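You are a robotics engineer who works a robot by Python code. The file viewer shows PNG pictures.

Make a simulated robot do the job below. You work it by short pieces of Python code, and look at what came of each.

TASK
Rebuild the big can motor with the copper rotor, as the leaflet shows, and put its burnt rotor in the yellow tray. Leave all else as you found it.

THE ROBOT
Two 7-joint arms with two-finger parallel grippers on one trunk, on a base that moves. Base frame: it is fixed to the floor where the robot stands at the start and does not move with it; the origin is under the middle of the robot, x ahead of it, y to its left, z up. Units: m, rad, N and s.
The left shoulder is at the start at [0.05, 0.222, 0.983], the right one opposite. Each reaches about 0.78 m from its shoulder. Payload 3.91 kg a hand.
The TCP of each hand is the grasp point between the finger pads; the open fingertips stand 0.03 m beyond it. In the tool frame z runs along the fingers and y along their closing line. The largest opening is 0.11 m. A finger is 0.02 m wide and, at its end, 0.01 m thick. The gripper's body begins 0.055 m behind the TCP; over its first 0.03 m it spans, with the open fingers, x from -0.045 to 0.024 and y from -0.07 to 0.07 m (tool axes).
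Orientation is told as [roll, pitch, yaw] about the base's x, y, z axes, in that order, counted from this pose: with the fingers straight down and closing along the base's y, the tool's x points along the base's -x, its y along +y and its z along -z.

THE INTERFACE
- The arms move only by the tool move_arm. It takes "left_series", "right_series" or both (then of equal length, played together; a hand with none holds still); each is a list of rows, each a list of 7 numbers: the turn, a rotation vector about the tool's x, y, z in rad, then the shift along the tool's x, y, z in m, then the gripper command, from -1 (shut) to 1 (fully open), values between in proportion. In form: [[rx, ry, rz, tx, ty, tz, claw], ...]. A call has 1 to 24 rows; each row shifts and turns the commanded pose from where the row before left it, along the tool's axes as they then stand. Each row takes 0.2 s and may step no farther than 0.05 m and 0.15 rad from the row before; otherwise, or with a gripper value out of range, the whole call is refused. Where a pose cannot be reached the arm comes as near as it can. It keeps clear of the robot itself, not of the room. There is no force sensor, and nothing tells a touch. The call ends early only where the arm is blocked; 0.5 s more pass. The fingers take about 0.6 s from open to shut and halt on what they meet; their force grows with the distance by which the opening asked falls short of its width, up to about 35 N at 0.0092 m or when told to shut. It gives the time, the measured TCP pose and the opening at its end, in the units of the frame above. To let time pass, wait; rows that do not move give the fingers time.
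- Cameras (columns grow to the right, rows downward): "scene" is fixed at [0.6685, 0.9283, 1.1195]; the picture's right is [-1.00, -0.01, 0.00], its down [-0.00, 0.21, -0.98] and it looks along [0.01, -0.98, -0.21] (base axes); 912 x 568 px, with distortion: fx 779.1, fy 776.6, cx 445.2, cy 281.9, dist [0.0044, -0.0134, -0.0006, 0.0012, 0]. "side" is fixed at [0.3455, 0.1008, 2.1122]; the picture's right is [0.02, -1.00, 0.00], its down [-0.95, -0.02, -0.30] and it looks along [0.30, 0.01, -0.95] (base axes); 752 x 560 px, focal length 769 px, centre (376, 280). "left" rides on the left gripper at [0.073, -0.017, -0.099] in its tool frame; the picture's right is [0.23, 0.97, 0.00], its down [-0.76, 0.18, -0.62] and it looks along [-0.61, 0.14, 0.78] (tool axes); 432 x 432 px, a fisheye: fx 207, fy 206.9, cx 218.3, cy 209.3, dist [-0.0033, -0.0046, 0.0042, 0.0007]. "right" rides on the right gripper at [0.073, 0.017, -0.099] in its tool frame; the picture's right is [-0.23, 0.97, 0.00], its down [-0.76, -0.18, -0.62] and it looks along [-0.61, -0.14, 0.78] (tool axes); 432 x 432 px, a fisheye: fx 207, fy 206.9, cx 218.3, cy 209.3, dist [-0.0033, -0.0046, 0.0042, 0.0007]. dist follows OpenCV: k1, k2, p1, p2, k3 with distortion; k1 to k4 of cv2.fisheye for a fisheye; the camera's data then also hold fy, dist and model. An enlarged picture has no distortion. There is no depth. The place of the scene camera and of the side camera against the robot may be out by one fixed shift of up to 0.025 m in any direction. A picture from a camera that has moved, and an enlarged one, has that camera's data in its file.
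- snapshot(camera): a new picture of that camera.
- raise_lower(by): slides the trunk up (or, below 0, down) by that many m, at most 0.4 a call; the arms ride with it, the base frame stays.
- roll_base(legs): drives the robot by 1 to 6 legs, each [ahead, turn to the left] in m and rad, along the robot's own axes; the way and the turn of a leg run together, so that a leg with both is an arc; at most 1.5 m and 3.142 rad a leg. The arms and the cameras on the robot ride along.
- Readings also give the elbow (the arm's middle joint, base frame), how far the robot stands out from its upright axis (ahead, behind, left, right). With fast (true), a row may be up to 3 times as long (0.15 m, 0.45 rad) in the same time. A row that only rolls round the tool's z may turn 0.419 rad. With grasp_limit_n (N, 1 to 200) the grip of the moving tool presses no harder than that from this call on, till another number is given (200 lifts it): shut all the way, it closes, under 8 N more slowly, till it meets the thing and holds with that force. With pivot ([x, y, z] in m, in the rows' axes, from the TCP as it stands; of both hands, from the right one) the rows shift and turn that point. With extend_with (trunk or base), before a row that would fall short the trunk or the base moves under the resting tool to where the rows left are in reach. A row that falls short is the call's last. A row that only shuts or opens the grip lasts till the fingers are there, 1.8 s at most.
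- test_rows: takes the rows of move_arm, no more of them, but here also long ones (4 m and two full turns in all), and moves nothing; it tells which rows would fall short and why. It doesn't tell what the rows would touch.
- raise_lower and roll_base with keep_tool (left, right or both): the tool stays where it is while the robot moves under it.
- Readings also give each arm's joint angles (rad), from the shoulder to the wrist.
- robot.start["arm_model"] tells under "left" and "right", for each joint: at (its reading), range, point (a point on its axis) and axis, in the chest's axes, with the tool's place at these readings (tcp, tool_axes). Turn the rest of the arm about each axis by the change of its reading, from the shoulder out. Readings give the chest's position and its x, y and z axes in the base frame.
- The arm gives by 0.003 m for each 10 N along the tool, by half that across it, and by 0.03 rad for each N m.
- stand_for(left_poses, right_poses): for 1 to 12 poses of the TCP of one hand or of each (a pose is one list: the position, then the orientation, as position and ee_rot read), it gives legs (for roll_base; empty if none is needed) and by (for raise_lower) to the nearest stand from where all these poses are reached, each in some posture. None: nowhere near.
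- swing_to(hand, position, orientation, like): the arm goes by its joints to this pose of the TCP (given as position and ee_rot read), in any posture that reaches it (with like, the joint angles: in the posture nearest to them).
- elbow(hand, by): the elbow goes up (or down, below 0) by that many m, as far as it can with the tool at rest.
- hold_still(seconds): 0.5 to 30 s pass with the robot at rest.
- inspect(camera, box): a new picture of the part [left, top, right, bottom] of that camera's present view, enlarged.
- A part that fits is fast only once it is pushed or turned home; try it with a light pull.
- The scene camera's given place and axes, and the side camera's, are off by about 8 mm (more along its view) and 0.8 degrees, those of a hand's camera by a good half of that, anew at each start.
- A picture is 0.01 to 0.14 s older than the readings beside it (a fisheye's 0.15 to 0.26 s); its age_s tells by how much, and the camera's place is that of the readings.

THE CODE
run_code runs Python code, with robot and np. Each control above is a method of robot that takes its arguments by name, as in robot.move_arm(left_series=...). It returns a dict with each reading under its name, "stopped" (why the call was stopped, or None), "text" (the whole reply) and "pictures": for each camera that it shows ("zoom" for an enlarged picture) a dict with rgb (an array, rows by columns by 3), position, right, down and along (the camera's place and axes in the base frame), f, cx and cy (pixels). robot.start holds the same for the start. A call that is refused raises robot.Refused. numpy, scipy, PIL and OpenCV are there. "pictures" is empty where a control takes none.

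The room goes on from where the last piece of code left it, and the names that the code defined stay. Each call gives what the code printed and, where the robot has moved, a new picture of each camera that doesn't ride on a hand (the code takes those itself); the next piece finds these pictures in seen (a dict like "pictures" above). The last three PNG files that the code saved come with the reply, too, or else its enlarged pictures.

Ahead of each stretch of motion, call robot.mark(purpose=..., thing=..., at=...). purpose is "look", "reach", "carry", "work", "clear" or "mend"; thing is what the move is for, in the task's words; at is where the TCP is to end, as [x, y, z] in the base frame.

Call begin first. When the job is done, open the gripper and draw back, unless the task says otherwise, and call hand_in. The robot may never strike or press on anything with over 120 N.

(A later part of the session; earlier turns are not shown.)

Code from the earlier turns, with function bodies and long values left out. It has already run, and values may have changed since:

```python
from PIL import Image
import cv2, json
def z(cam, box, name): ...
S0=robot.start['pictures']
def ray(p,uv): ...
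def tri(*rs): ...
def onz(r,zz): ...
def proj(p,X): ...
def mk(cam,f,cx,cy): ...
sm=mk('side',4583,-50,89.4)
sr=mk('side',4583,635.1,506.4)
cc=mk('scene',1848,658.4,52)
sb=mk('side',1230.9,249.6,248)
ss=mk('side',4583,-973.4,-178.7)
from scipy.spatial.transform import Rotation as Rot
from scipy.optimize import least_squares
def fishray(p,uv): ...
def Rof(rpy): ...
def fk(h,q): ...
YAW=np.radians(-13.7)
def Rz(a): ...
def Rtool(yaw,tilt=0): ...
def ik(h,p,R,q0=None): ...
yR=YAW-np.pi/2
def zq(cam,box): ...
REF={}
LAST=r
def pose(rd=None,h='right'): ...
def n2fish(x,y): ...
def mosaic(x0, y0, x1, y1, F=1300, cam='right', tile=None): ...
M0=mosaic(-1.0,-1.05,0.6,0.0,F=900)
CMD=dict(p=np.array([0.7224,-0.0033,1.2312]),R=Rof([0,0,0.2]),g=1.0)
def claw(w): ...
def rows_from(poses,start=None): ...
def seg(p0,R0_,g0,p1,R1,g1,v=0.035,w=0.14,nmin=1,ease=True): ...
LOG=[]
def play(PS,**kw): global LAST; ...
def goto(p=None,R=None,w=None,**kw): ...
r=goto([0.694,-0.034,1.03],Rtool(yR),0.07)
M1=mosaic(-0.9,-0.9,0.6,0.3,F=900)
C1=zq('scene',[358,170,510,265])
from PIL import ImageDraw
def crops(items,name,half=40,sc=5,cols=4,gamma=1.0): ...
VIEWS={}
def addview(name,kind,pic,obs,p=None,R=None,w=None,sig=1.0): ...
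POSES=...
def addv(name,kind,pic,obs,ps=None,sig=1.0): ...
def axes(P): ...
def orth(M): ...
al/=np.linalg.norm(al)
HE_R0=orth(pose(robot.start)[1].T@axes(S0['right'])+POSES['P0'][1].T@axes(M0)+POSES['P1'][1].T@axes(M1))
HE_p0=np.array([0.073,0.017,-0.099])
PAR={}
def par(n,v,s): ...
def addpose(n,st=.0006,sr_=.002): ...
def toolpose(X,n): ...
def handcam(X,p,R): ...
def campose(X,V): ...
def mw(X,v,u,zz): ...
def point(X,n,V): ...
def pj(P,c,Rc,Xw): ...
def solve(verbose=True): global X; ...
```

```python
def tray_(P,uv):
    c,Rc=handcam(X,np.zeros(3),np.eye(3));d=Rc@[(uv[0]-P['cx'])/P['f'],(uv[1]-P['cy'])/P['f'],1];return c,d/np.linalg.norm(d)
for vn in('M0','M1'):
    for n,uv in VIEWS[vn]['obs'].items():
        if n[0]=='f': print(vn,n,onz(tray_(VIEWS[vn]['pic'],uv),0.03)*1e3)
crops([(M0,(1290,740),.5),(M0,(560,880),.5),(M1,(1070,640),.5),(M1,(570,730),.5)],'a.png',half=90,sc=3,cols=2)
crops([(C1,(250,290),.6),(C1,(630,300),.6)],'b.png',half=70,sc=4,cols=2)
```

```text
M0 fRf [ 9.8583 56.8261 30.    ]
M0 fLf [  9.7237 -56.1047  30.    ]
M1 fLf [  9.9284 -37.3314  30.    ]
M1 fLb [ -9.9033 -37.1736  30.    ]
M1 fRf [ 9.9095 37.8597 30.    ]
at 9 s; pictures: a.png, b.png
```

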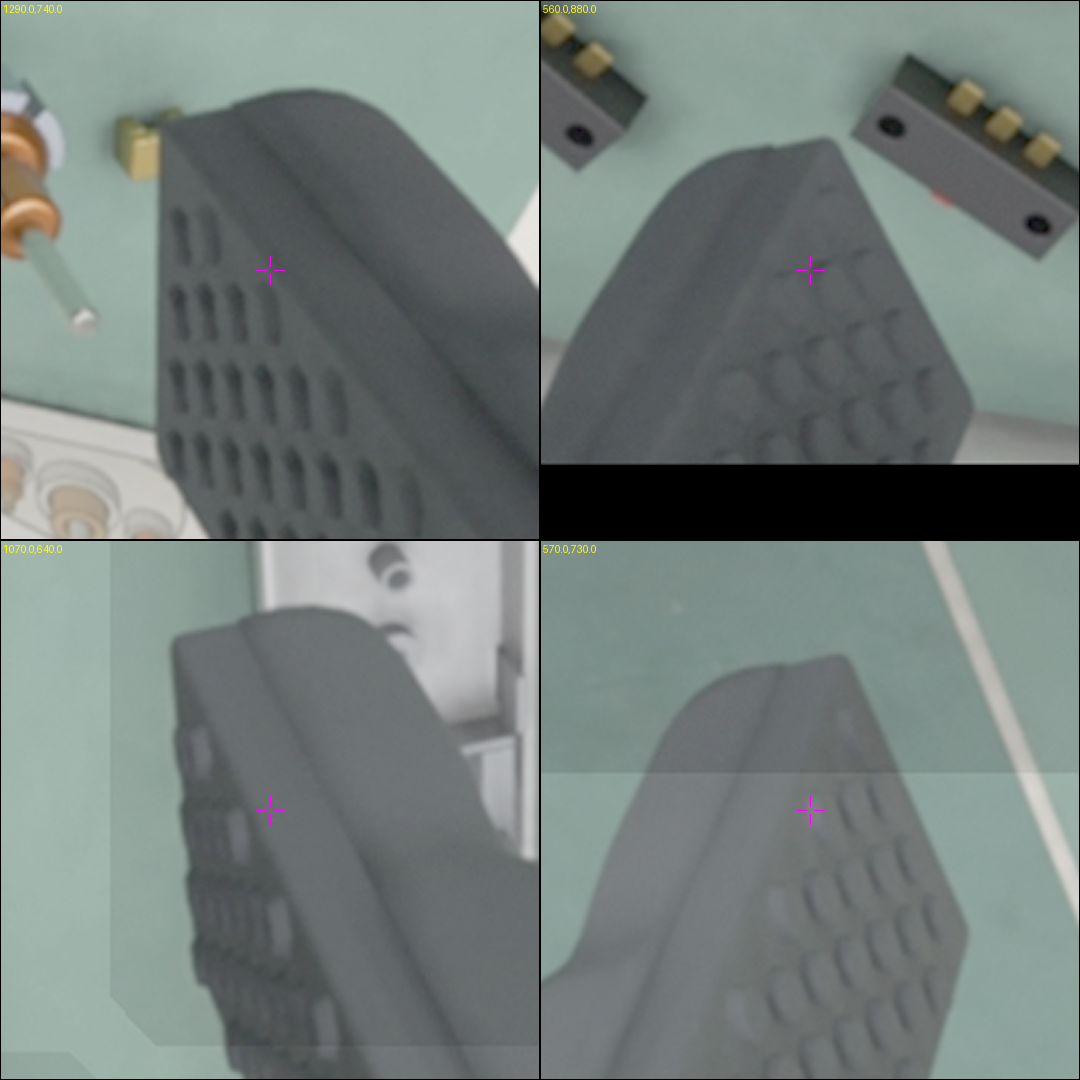

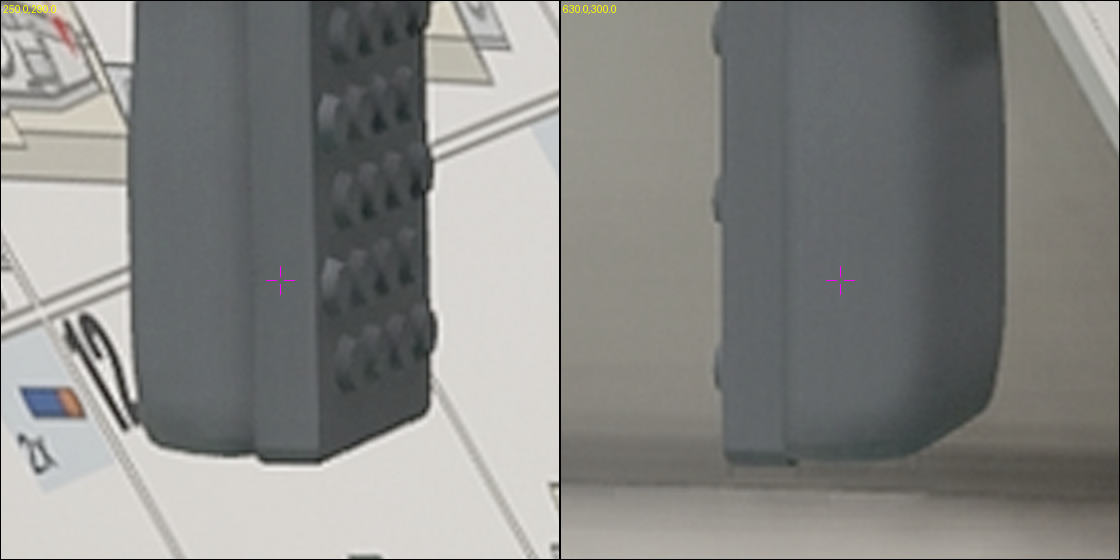

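```python
def settle(s=0.5):
    global LAST
    LAST=robot.hold_still(seconds=s);return LAST
r=settle();print(r['t'],r['right_position'],r['right_ee_rot'],r['right_opening'])
M1b=mosaic(-0.9,-0.9,0.6,0.3,F=900);C1b=zq('scene',[358,170,510,265])
crops([(M1b,(816.2,534)),(M1b,(798.4,445.8)),(M1b,(832.2,591.4)),(M1b,(777,217.7)),(M1b,(684,297)),(M1b,(891,240.5)),(M1b,(931.3,504.3)),(M1b,(815.6,883)),(M1b,(833.3,940.5)),(M1b,(968,923.3)),(M1b,(597,673),.5),(M1b,(638,768),.5),(M1b,(1021,586),.5),(C1b,(266,335.5),.6),(C1b,(293,324),.6),(C1b,(595,346),.6)],'a.png',half=20,sc=7)
```

```text
9.3 [0.6941, -0.0336, 1.031] [0.001, 0.001, -1.809] 0.0699
at 9 s; pictures: scene, side, a.png
```

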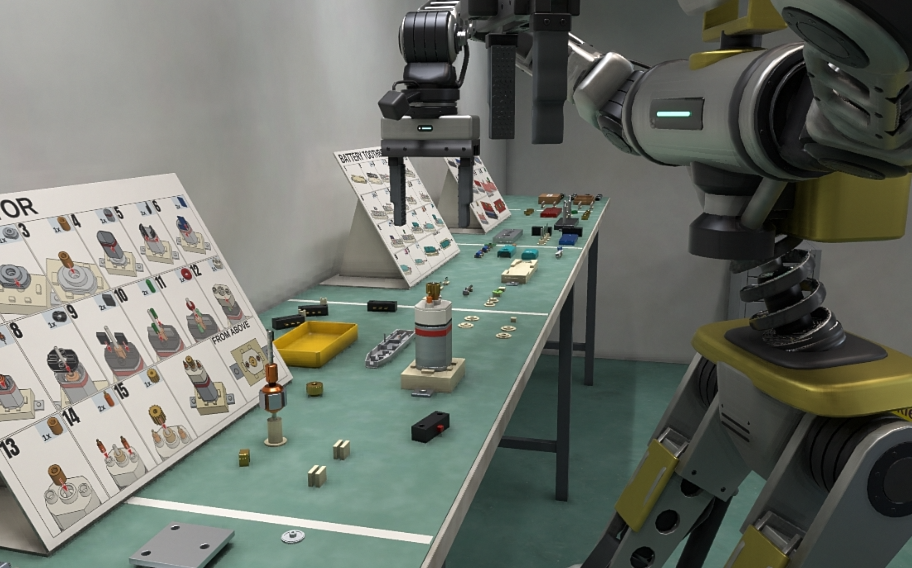

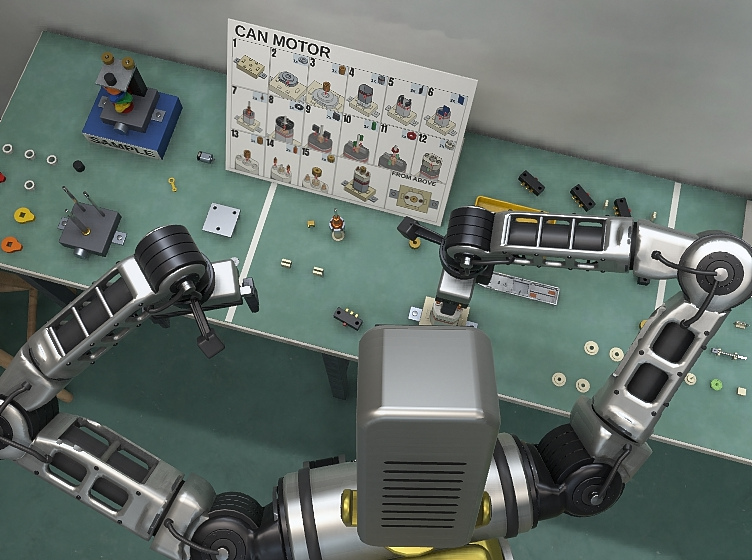

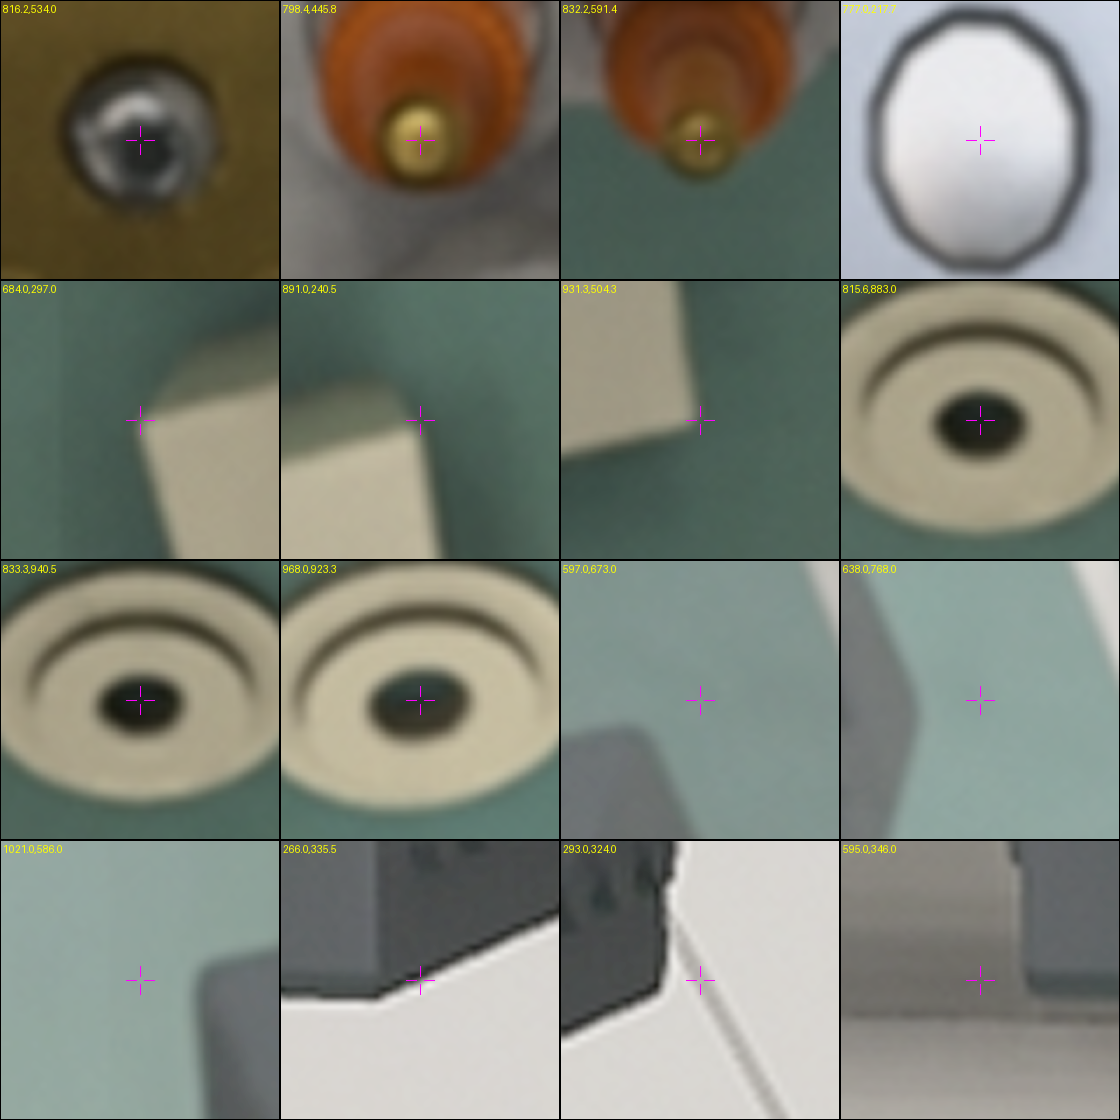

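```python
addv('M1','hand',M1b,dict(shaft=(816.2,534.3),tL=(798.2,446),tR=(832.2,591.6),sL=(776.8,218),cmp=(683.9,297.4),cpp=(890.6,241),cpm=(930.8,505),s3=(815.7,883.6),s4=(833.4,941.2),s1=(967.9,924),fLf=(589,675.8),fLb=(630,770),fRf=(1029,584)),'P1',.7)
addv('C1','scene',C1b,dict(fRf=(260.2,337.6),fRb=(288,325.6),fLf=(601.3,348)),'P1')
par('fing',[0.01,0.03,0.0013],np.array([.0007,.0003,.001]))
solve()
def goto(p=None,R=None,w=None,**kw):
    p=CMD['p'] if p is None else np.array(p,float);R=CMD['R'] if R is None else R;g=CMD['g'] if w is None else claw(w)
    sk={k:kw.pop(k) for k in ('v','nmin','ease') if k in kw}
    PS=[(a,b,g) for a,b,_ in seg(CMD['p'],CMD['R'],CMD['g'],p,R,g,**sk)]
    return play(PS,**kw)
yR=X['mot'][2]-np.pi/2
robot.mark(purpose='reach',thing='gear of the can motor',at=[X['mot'][0],X['mot'][1],0.9445])
goto([X['mot'][0],X['mot'][1],0.964],Rtool(yR),0.032);settle()
def newpose(n):
    POSES[n]=(CMD['p'].copy(),CMD['R'].copy(),LAST['right_opening']);addpose(n)
newpose('P2')
M2=mosaic(-0.35,-0.75,0.35,0.15);C2=zq('scene',[358,255,510,350])
Image.fromarray(M2['rgb']).save('a.png');Image.fromarray(C2['rgb']).save('b.png')
```

```text
M0 {}
M1 {}
C1 {}
ct {}
cl {}
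cr {}
cc {'s3': (np.float64(-1.5), np.float64(-0.8))}
sm {'cpp': (np.float64(-1.7), np.float64(0.2)), 'cmm': (np.float64(0.0), np.float64(2.1))}
ss {}
sr {}
sb {}
he_t [ 0.0012 -0.0004 -0.0015] +- [0.37 0.3  0.58]
he_r [ 0.0029  0.0065 -0.0008] +- [1.55 1.63 1.44]
scene_t [-0.0052 -0.0125  0.0141] +- [2.23 3.87 2.03]
scene_r [-0.004  -0.008   0.0061] +- [2.15 1.05 2.24]
side_t [-0.0092 -0.0125  0.0178] +- [3.41 3.11 3.88]
side_r [-0.0088 -0.0052 -0.0061] +- [2.14 2.41 2.33]
mot [ 0.6938 -0.0365 -0.2388] +- [0.55 0.51 2.4 ]
dims [0.04   0.032  0.8182 0.0521 0.8054 0.9281 0.018  0.9204] +- [0.17 0.14 1.17 0.23 1.24 0.84 0.11 0.86]
fing [0.0098 0.03   0.0011] +- [0.09 0.3  0.17]
zs [0.8025] +- [1.41]
s1 [ 0.6503 -0.299 ] +- [0.83 1.19]
s2 [ 0.6396 -0.3428] +- [0.91 1.34]
s3 [ 0.5929 -0.2387] +- [0.83 1.01]
s4 [ 0.5829 -0.2795] +- [0.89 1.14]
knob [0.8386 0.0149 0.8125] +- [0.79 0.73 1.26]
rtop [0.8545 0.1561 0.9205] +- [0.89 0.86 0.97]
P0_t [-0.0005  0.0002  0.0001] +- [0.54 0.48 0.56]
P0_r [ 0.001  -0.      0.0006] +- [1.55 1.59 1.52]
P1_t [ 0.0005 -0.0002 -0.0001] +- [0.54 0.48 0.57]
P1_r [ 0.0007  0.0001 -0.0009] +- [1.62 1.49 1.53]
t 10.2 cmd [ 0.6938 -0.0365  0.964 ] read [ 0.6951 -0.0359  0.9675] d mm [1.3 0.6 3.5] drot [ 0.0007 -0.0012  0.0006] open 0.0316 q [2.213, 0.649, -2.204, 2.149, -1.234, 1.145, 0.134] stopped None
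at 11 s; pictures: scene, side, a.png, b.png
```

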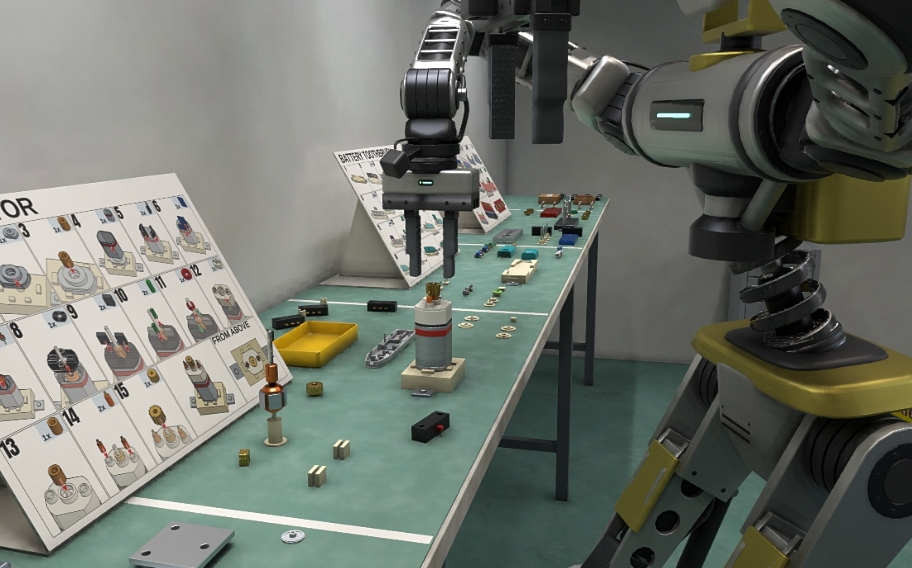

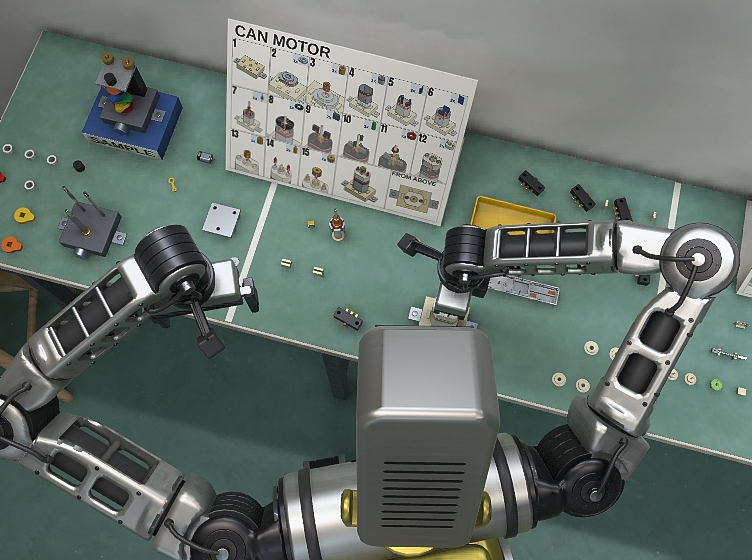

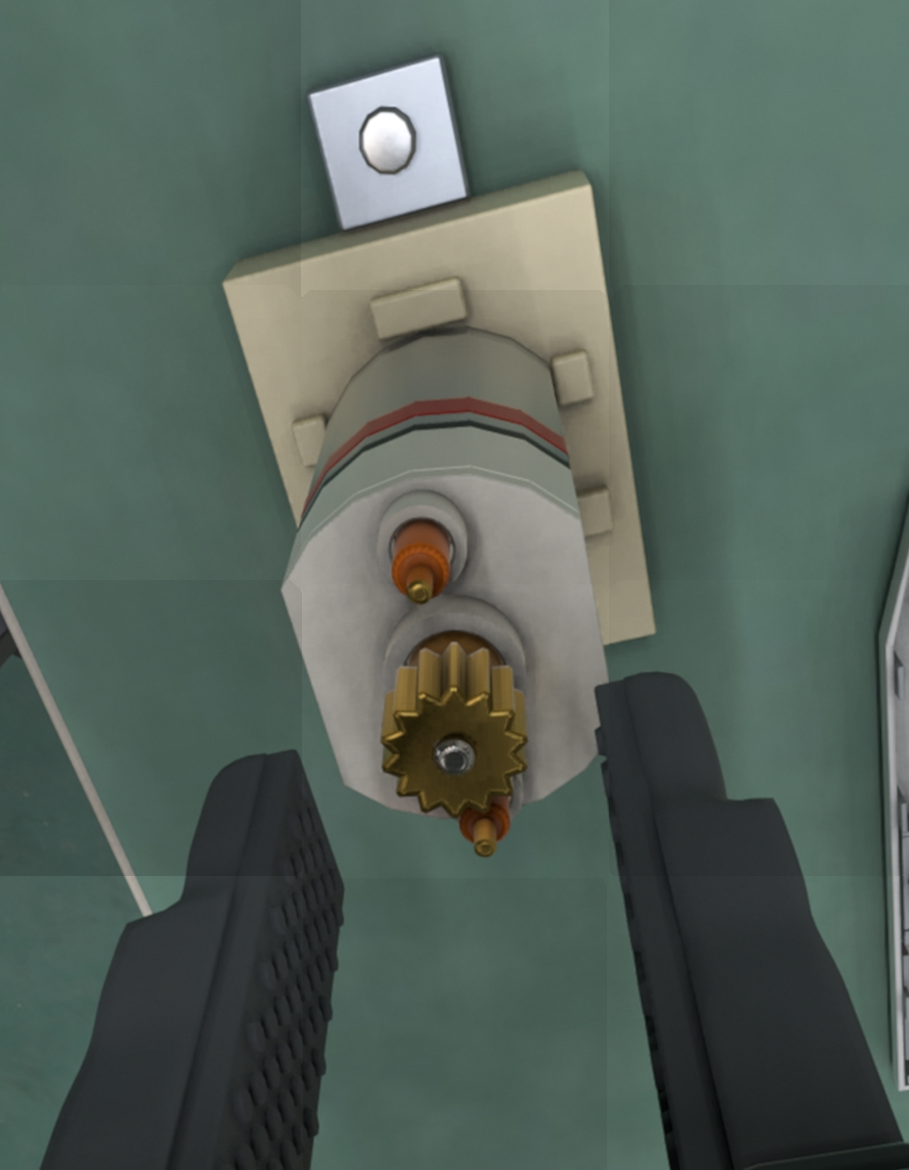

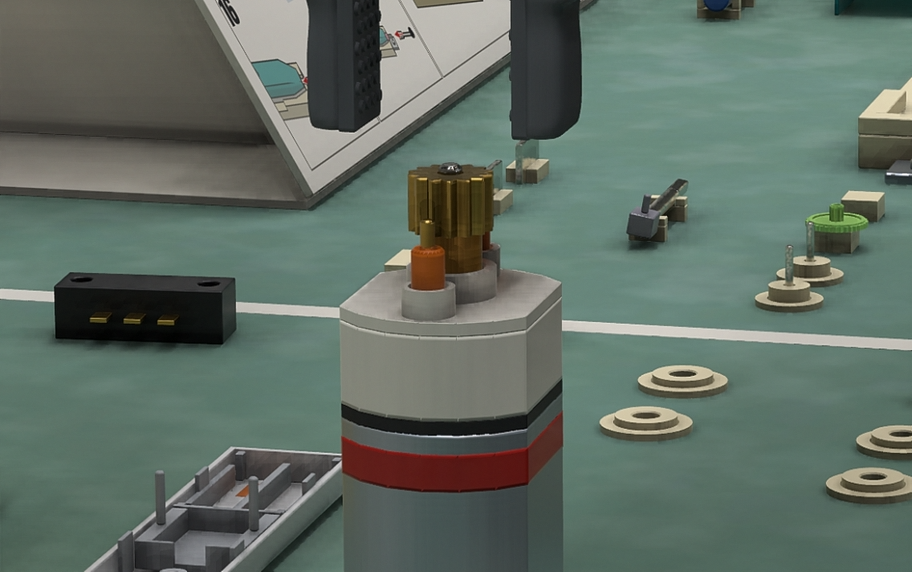

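```python
print(LAST['right_position'],LAST['right_ee_rot'],LAST['right_opening'])
def pred(kind,pic,ps,names):
    V=dict(kind=kind,ps=ps);c,Rc=campose(X,V);return [(pic,tuple(np.round(pj(pic,c,Rc,point(X,n,V)),1)),.6 if n[0]=='f' else 1) for n in names]
crops([(M2,(454,760)),(M2,(420,592)),(M2,(485,848)),(M2,(388,141)),(M2,(223,284)),(M2,(591,183)),(M2,(655,633)),(M2,(297,750),.6),(M2,(345,888),.6),(M2,(595,687),.6),(C2,(354,131),.6),(C2,(380,118),.6),(C2,(512,139),.6),(C2,(449.5,164.5))],'a.png',half=20,sc=7)
print([a[1] for a in pred('hand',M2,'P2',['shaft','tL','tR','sL','cmp','cpp','cpm','fLf','fLb','fRf'])+pred('scene',C2,'P2',['fRf','fRb','fLf'])])
```

```text
[0.695, -0.0364, 0.9675] [0.001, 0.001, -1.809] 0.0316
Traceback (most recent call last):
  File "code20", line 6, in <module>
    print([a[1] for a in pred('hand',M2,'P2',['shaft','tL','tR','sL','cmp','cpp','cpm','fLf','fLb','fRf'])+pred('scene',C2,'P2',['fRf','fRb','fLf'])])
                         ~~~~^^^^^^^^^^^^^^^^^^^^^^^^^^^^^^^^^^^^^^^^^^^^^^^^^^^^^^^^^^^^^^^^^^^^^^^^^^^^^
  File "code20", line 4, in pred
    V=dict(kind=kind,ps=ps);c,Rc=campose(X,V);return [(pic,tuple(np.round(pj(pic,c,Rc,point(X,n,V)),1)),.6 if n[0]=='f' else 1) for n in names]
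                                 ~~~~~~~^^^^^
  File "code16", line 35, in campose
    if V['kind']=='hand': return handcam(X,*toolpose(X,V['ps'])[:2])
                                            ~~~~~~~~^^^^^^^^^^^
  File "code16", line 32, in toolpose
    def toolpose(X,n): p,R,w=POSES[n];return p+X[n+'_t'],Rot.from_rotvec(X[n+'_r']).as_matrix()@R,w
                                               ~^^^^^^^^
KeyError: 'P2_t'
at 11 s; pictures: a.png
```

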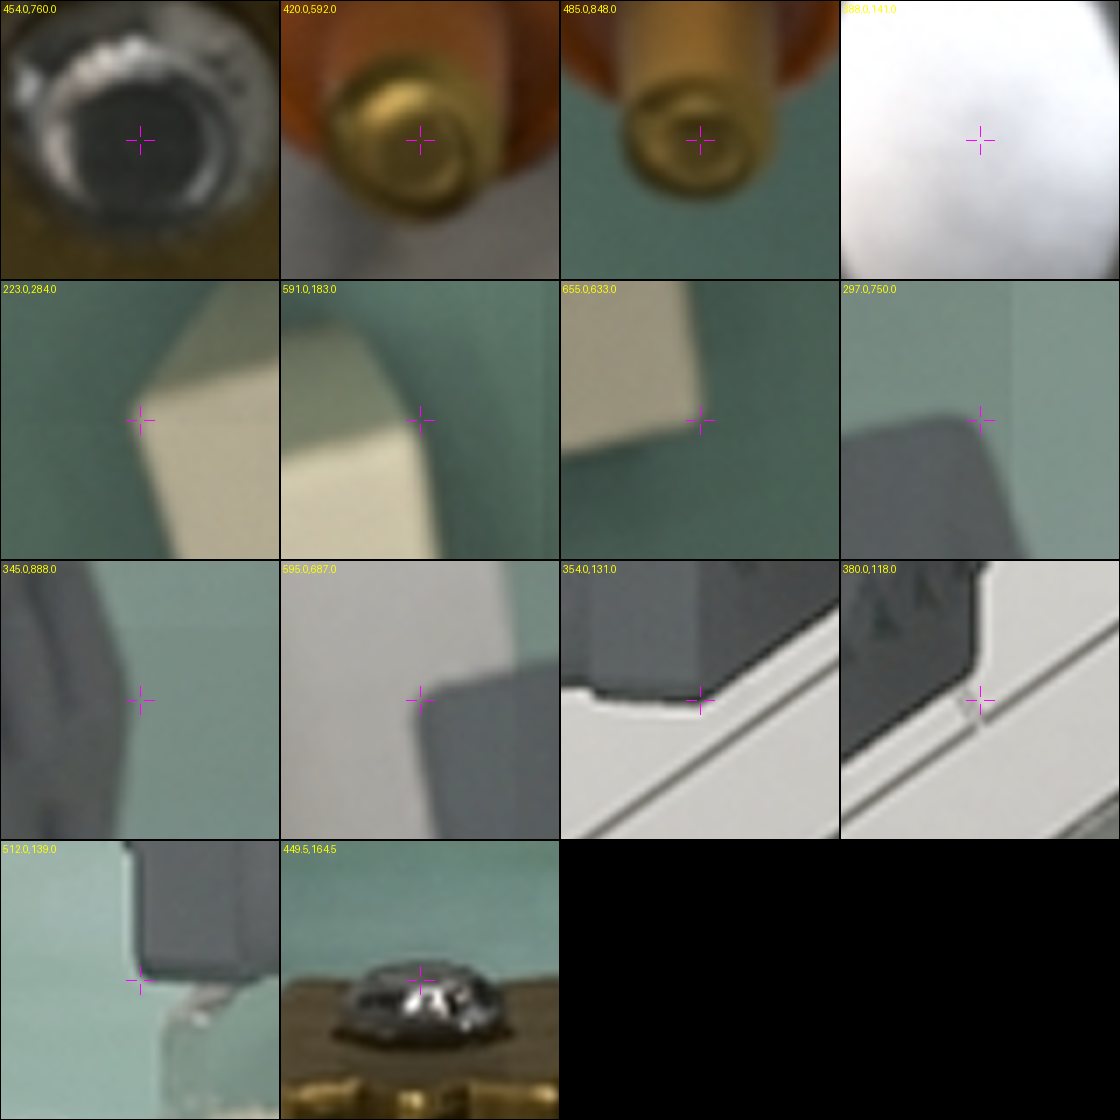

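```python
POSES['P0']=(np.array([0.7224,-0.0033,1.2322]),Rof([0,0,0.2]),0.1099)
POSES['P1']=(np.array([0.6941,-0.0336,1.0312]),Rof([0.001,0.001,-1.81]),0.0699)
def newpose(n):
    POSES[n]=(*pose(),LAST['right_opening']);addpose(n,.0007,.0015);X[n+'_t']=np.zeros(3);X[n+'_r']=np.zeros(3)
newpose('P2')
addv('M2','hand',M2,dict(shaft=(454,761),tL=(419.8,593.5),tR=(485,848.3),sL=(388,141),cmp=(221.5,282.6),cpp=(590.5,183.5),cpm=(655.2,633.5),fLf=(296.7,748),fLb=(344,886),fRf=(594,686.5)),'P2',.7)
addv('C2','scene',C2,dict(fRf=(353.8,132),fRb=(379.6,114.6),fLf=(511.5,138.8),shaft=(450,164.5)),'P2')
solve()
print(toolpose(X,'P1')[0],toolpose(X,'P2')[0])
```

```text
M0 {}
M1 {'fLb': (np.float64(-0.2), np.float64(-1.4))}
C1 {}
ct {}
cl {}
cr {}
cc {'s3': (np.float64(-1.5), np.float64(-0.9))}
sm {'cpp': (np.float64(-1.6), np.float64(0.2)), 'cmm': (np.float64(0.1), np.float64(2.1))}
ss {}
sr {}
sb {}
M2 {}
C2 {}
he_t [ 0.0012 -0.0003 -0.0014] +- [0.25 0.21 0.41]
he_r [ 0.0038  0.0053 -0.0005] +- [1.13 1.32 1.25]
scene_t [-0.0049 -0.012   0.0149] +- [1.92 2.55 1.96]
scene_r [-0.0044 -0.008   0.006 ] +- [2.04 0.94 1.94]
side_t [-0.0091 -0.0126  0.0188] +- [3.23 3.07 2.81]
side_r [-0.0085 -0.0052 -0.0062] +- [2.14 2.39 2.07]
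mot [ 0.694  -0.0363 -0.2389] +- [0.44 0.42 1.86]
dims [0.04   0.032  0.8193 0.0522 0.8065 0.9294 0.018  0.9214] +- [0.1  0.09 0.77 0.15 0.81 0.6  0.07 0.61]
fing [0.0096 0.03   0.0011] +- [0.06 0.3  0.07]
zs [0.8038] +- [1.07]
s1 [ 0.6504 -0.2987] +- [0.68 0.9 ]
s2 [ 0.6397 -0.3425] +- [0.76 1.  ]
s3 [ 0.5931 -0.2385] +- [0.66 0.77]
s4 [ 0.583  -0.2792] +- [0.71 0.86]
knob [0.8388 0.015  0.8136] +- [0.61 0.65 0.84]
rtop [0.8547 0.1563 0.9215] +- [0.69 0.65 0.72]
P0_t [-0.0006  0.0003  0.0001] +- [0.5  0.46 0.54]
P0_r [0.0015 0.001  0.0007] +- [1.36 1.45 1.34]
P1_t [ 0.0006 -0.0003 -0.0001] +- [0.44 0.41 0.42]
P1_r [ 0.0009  0.0002 -0.0007] +- [1.37 1.23 1.33]
P2_t [-0.     -0.     -0.0001] +- [0.44 0.42 0.47]
P2_r [-0.0004  0.0007 -0.0001] +- [1.18 1.13 1.28]
[ 0.6947 -0.0339  1.0311] [ 0.695  -0.0364  0.9674]
at 11 s; pictures: none, as the robot has not moved
```

```python
MX,MY=X['mot'][:2];yR=X['mot'][2]-np.pi/2;RD=Rtool(yR)
CMD['p']=toolpose(X,'P2')[0].copy()
goto([MX,MY,0.948],None,nmin=3);settle();print(LAST['right_position'])
newpose('P3')
M3=mosaic(-0.35,-0.75,0.35,0.15);C3=zq('scene',[358,255,510,350])
Image.fromarray(M3['rgb']).save('a.png');Image.fromarray(C3['rgb']).save('b.png')
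```

```text
t 11.9 cmd [ 0.694  -0.0363  0.948 ] read [ 0.6946 -0.0365  0.9463] d mm [ 0.6 -0.2 -1.7] drot [ 0.0007 -0.0012  0.0006] open 0.0316 q [2.168, 0.635, -2.229, 2.155, -1.295, 1.101, 0.166] stopped None
[0.6945, -0.0365, 0.9462]
at 12 s; pictures: scene, side, a.png, b.png
```

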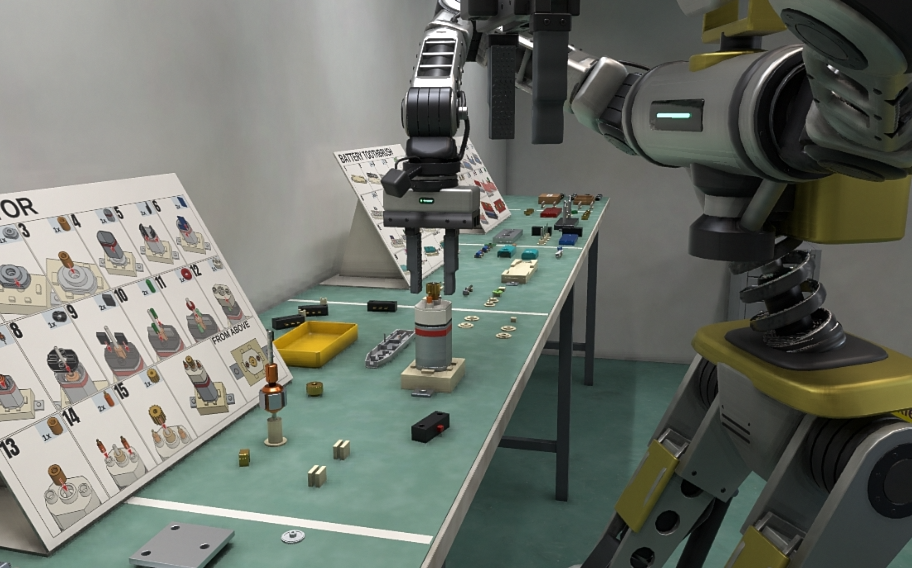

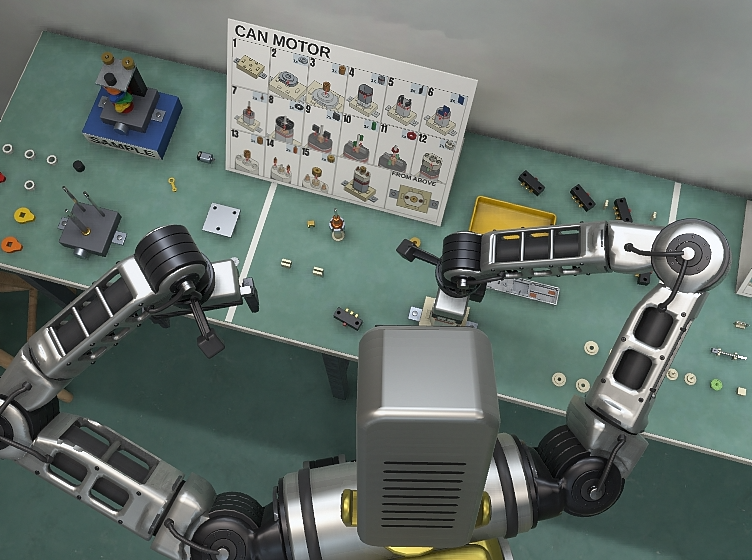

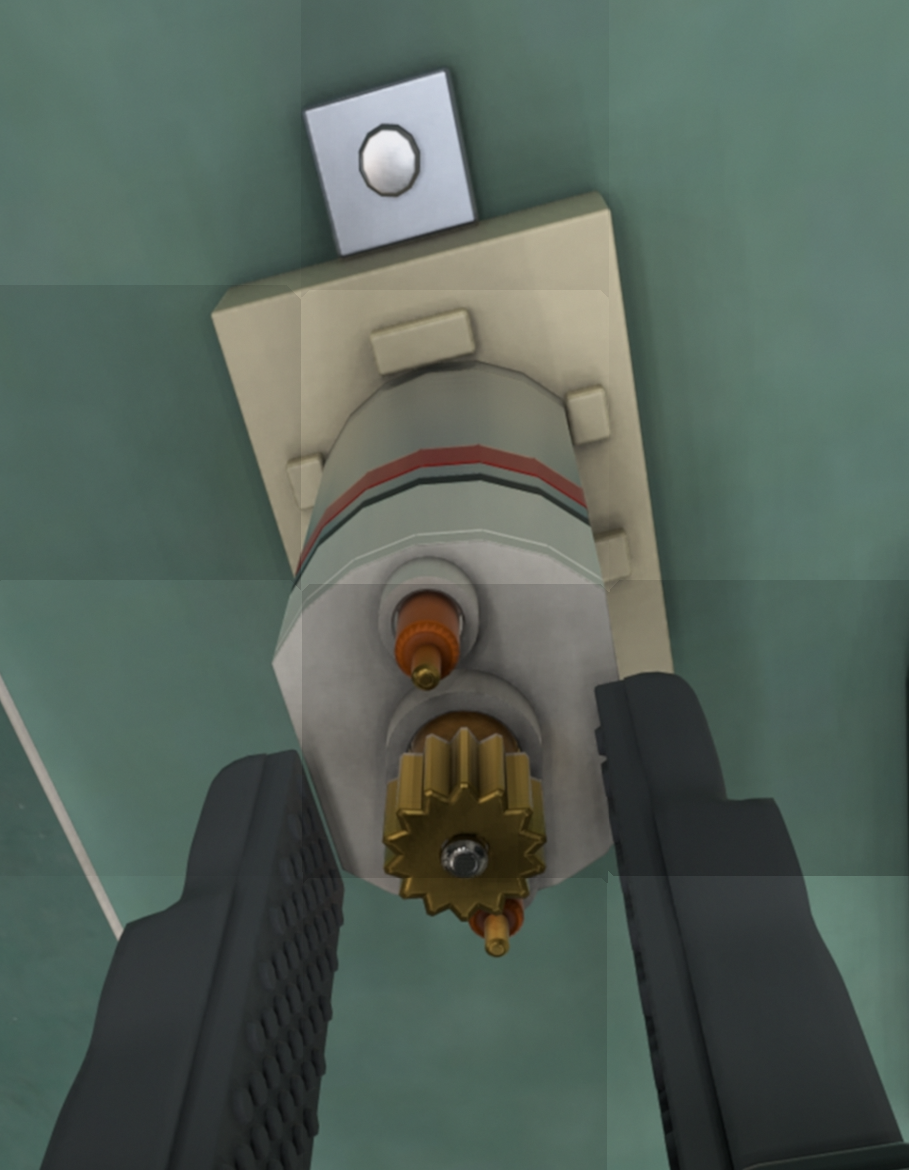

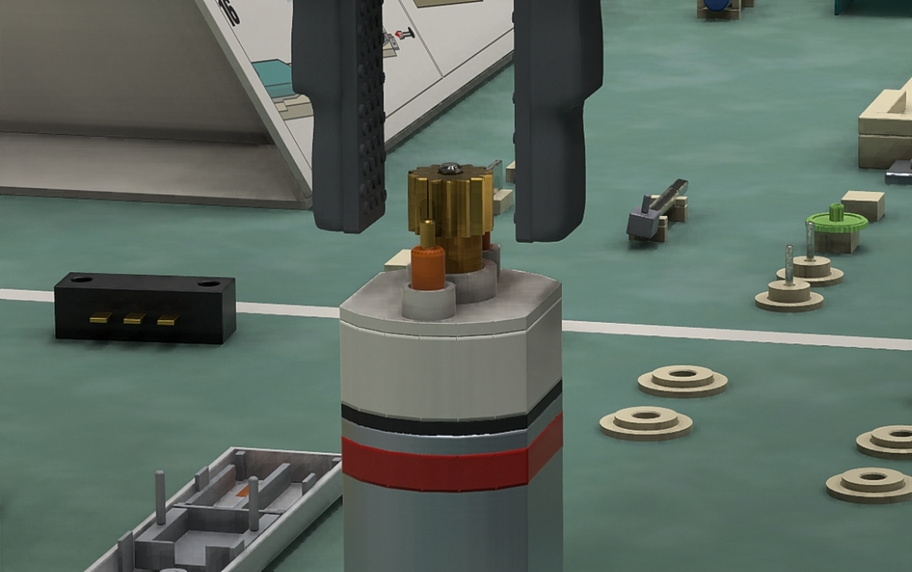

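```python
CMD['p']=np.array([0.6943,-0.0364,0.9462])
def grip(w=None,**kw):
    g=-1.0 if w is None else claw(w)
    return play([(CMD['p'],CMD['R'],g)],**kw)
robot.mark(purpose='work',thing='gear of the can motor',at=[MX,MY,0.952])
grip(grasp_limit_n=25);
G0=mosaic(-0.15,-0.32,0.15,0.02);
goto(CMD['p']+[0,0,0.006],nmin=4);settle()
G1=mosaic(-0.15,-0.32,0.15,0.02);C=zq('scene',[358,255,510,350])
Image.fromarray(np.hstack([G0['rgb'],G1['rgb']])).save('a.png');Image.fromarray(C['rgb']).save('b.png')
```

```text
t 13.6 cmd [ 0.6943 -0.0364  0.9462] read [ 0.6946 -0.0365  0.9462] d mm [ 0.3 -0.1  0. ] drot [ 0.0007 -0.0012  0.0006] open 0.0163 q [2.168, 0.635, -2.229, 2.155, -1.295, 1.101, 0.166] stopped None
t 14.8 cmd [ 0.6943 -0.0364  0.9522] read [ 0.6923 -0.0355  0.9507] d mm [-2.   0.9 -1.5] drot [ 0.0007 -0.0012 -0.0014] open 0.0163 q [2.175, 0.637, -2.22, 2.154, -1.281, 1.112, 0.162] stopped None
at 15 s; pictures: scene, side, a.png, b.png
```

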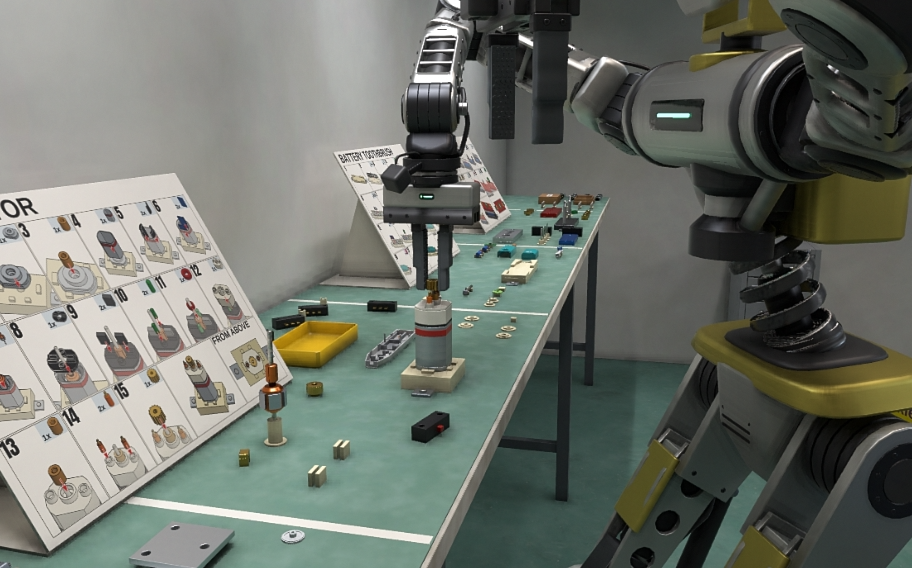

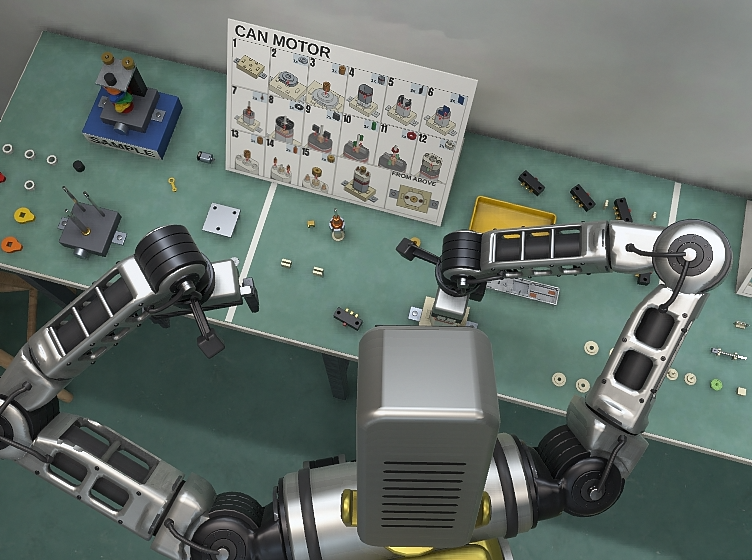

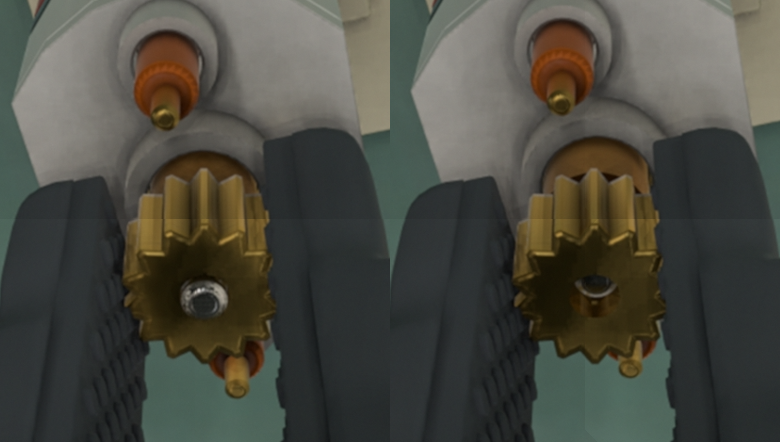

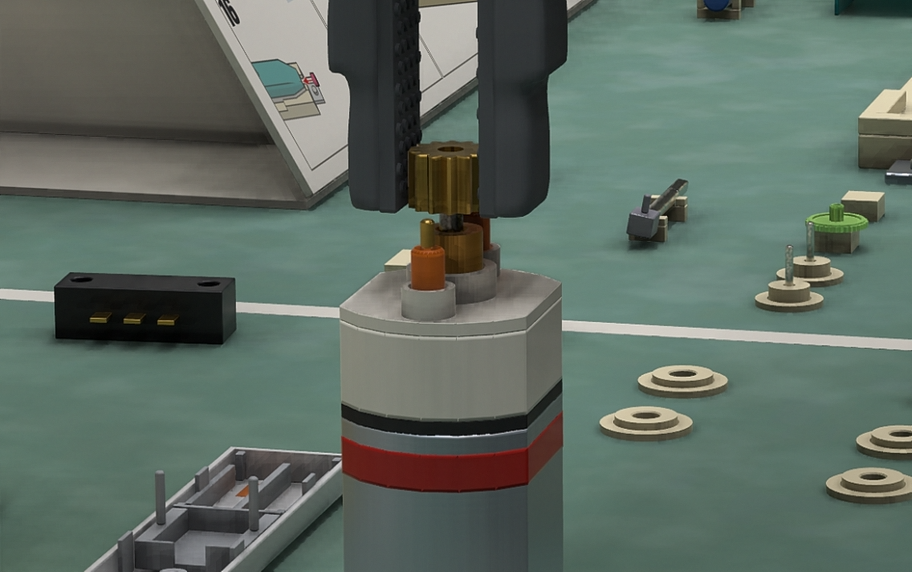

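```python
def curve(pts,rad=0.02):
    pts=[np.array(q,float) for q in pts];out=[pts[0]]
    rads=rad if np.ndim(rad) else [rad]*(len(pts)-2)
    for i in range(1,len(pts)-1):
        a,b,c=pts[i-1:i+2];la=np.linalg.norm(b-a);lc=np.linalg.norm(c-b)
        ra=min(rads[i-1],la*(.5 if i>1 else .95));rc=min(rads[i-1],lc*(.5 if i<len(pts)-2 else .95))
        s0=b+(a-b)*ra/la;s1=b+(c-b)*rc/lc
        for t in np.linspace(0,1,15): out.append((1-t)**2*s0+2*t*(1-t)*b+t*t*s1)
    out.append(pts[-1]);out=np.array(out);s=np.r_[0,np.cumsum(np.linalg.norm(np.diff(out,axis=0),axis=1))]
    return out,s
def plan(pts,R=None,w=None,rad=0.02,vmax=0.2,acc=0.25,v0=0.015,v1=0.008,rot=(0.1,0.9),wat=0.0,nmin=2):
    P,s=curve([CMD['p']]+list(pts),rad);L=s[-1];ss_=np.linspace(0,L,400)
    v=np.minimum(vmax,np.minimum(np.sqrt(v0**2+2*acc*ss_),np.sqrt(v1**2+2*acc*.6*(L-ss_))))
    T=np.r_[0,np.cumsum(np.diff(ss_)/(.5*(v[1:]+v[:-1])))];R=CMD['R'] if R is None else R
    rv=Rot.from_matrix(CMD['R'].T@R).as_rotvec();n=max(nmin,int(np.ceil(T[-1]/.2)))
    while True:
        sk=np.interp(np.linspace(0,T[-1],n+1),T,ss_)
        fr=np.clip((sk/L-rot[0])/(rot[1]-rot[0]),0,1)
        if np.diff(fr).max()*np.linalg.norm(rv)<0.147 and np.diff(sk).max()<0.049: break
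        n+=1
    g=CMD['g'] if w is None else claw(w)
    return [(np.array([np.interp(a,s,P[:,k]) for k in range(3)]),CMD['R']@Rot.from_rotvec(rv*f).as_matrix(),g if a/L>=wat else CMD['g']) for a,f in zip(sk[1:],fr[1:])]
def fly(pts,lim=None,**kw):
    PS=plan(pts,**kw);print(len(PS),'rows')
    return play(PS,**({} if lim is None else dict(grasp_limit_n=lim)))
def W(v,u,zz): return mw(X,v,u,zz)
def up(p,zz): return np.r_[p[:2],zz]
def scz(Xw,wd=152):
    P=dict(f=779.1,cx=445.2,cy=281.9);c,Rc=campose(X,dict(kind='scene'));u,v=pj(P,c,Rc,np.array(Xw,float));u=round(u);v=round(v)
    return zq('scene',[u-wd//2,v-int(wd*.3125),u+wd//2,v+int(wd*.3125)])
def scene_at(P,uv,plane_pt):
    # point on the vertical plane through plane_pt that is square to the motor's long axis
    c,Rc=campose(X,dict(kind='scene'));d=Rc@[(uv[0]-P['cx'])/P['f'],(uv[1]-P['cy'])/P['f'],1];n=Rz(X['mot'][2])[:,1]
    return c+d*((np.array(plane_pt)-c)@n)/(d@n)
print('table at base corner',scene_at(REF['scene_low'],(555,438.5),W(-.032,.04,0)),scene_at(REF['scene_low'],(258.5,414.5),W(.032,.04,0)))
SP={'gear':W(.08,.15,0)}
robot.mark(purpose='carry',thing='gear of the can motor',at=list(up(SP['gear'],0.831)))
fly([up(CMD['p'],0.985),up(SP['gear'],0.93),up(SP['gear'],0.836)],rad=[0.018,0.05]);settle()
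C=scz(up(SP['gear'],0.82));Image.fromarray(C['rgb']).save('b.png')
G=mosaic(-0.15,-0.32,0.15,0.02);Image.fromarray(G['rgb']).save('a.png')
```

```text
table at base corner [0.6725 0.0101 0.7999] [ 0.7344 -0.005   0.7998]
12 rows
t 18.1 cmd [0.8072 0.0905 0.836 ] read [0.8053 0.0905 0.8347] d mm [-1.9  0.  -1.3] drot [ 0.0007 -0.0012  0.0006] open 0.0163 q [1.717, 0.143, -2.192, 1.332, -1.248, 1.037, -0.077] stopped None
at 19 s; pictures: scene, side, b.png, a.png
```

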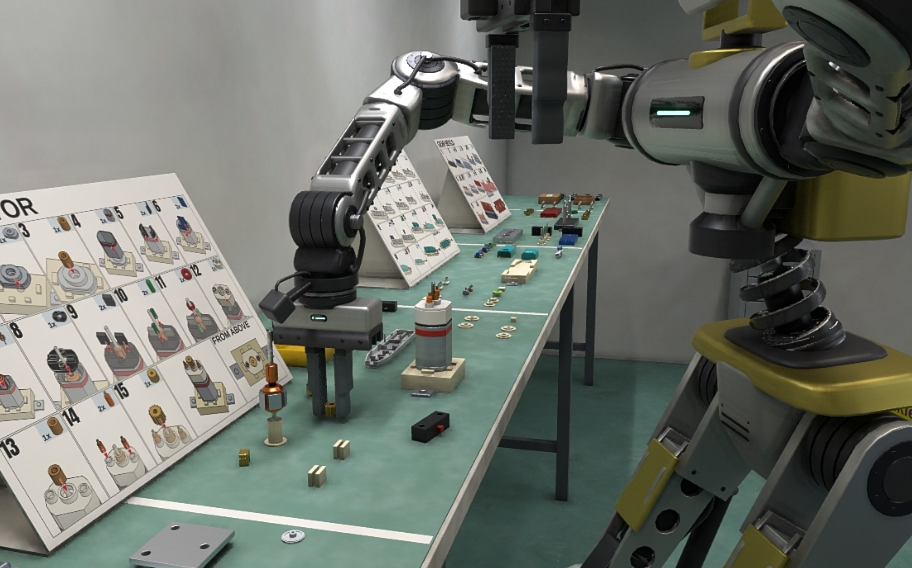

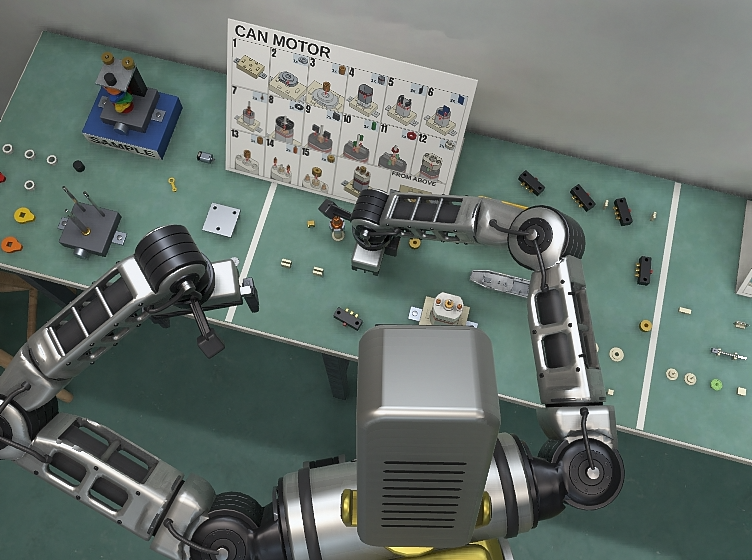

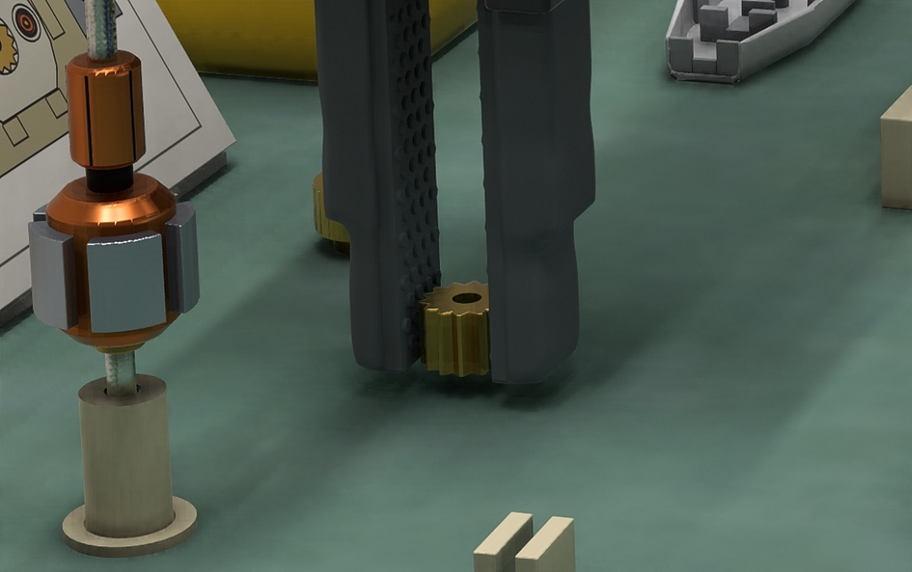

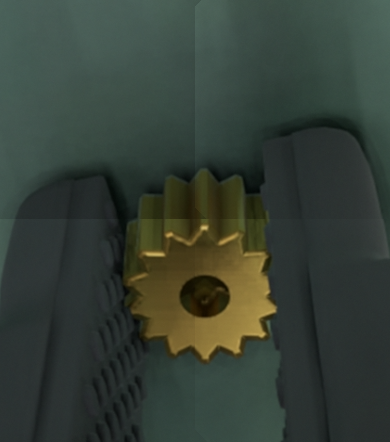

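```python
C=zq('scene',[215,270,367,365]);Image.fromarray(C['rgb']).save('a.png')
b=z('side',[300,185,425,279],'b.png')
print(LAST['right_position'])
```

```text
b.png (560, 752, 3) {'position': array([0.3455, 0.1008, 2.1122]), 'right': array([ 0.0248, -0.9997,  0.    ]), 'down': array([-0.9522, -0.0236, -0.3044]), 'along': array([ 0.3044,  0.0076, -0.9525]), 'f': 4583.0, 'cx': 456.4, 'cy': 566.0, 'age_s': 0.093}
[0.8051, 0.0904, 0.835]
at 19 s; pictures: a.png, b.png
```

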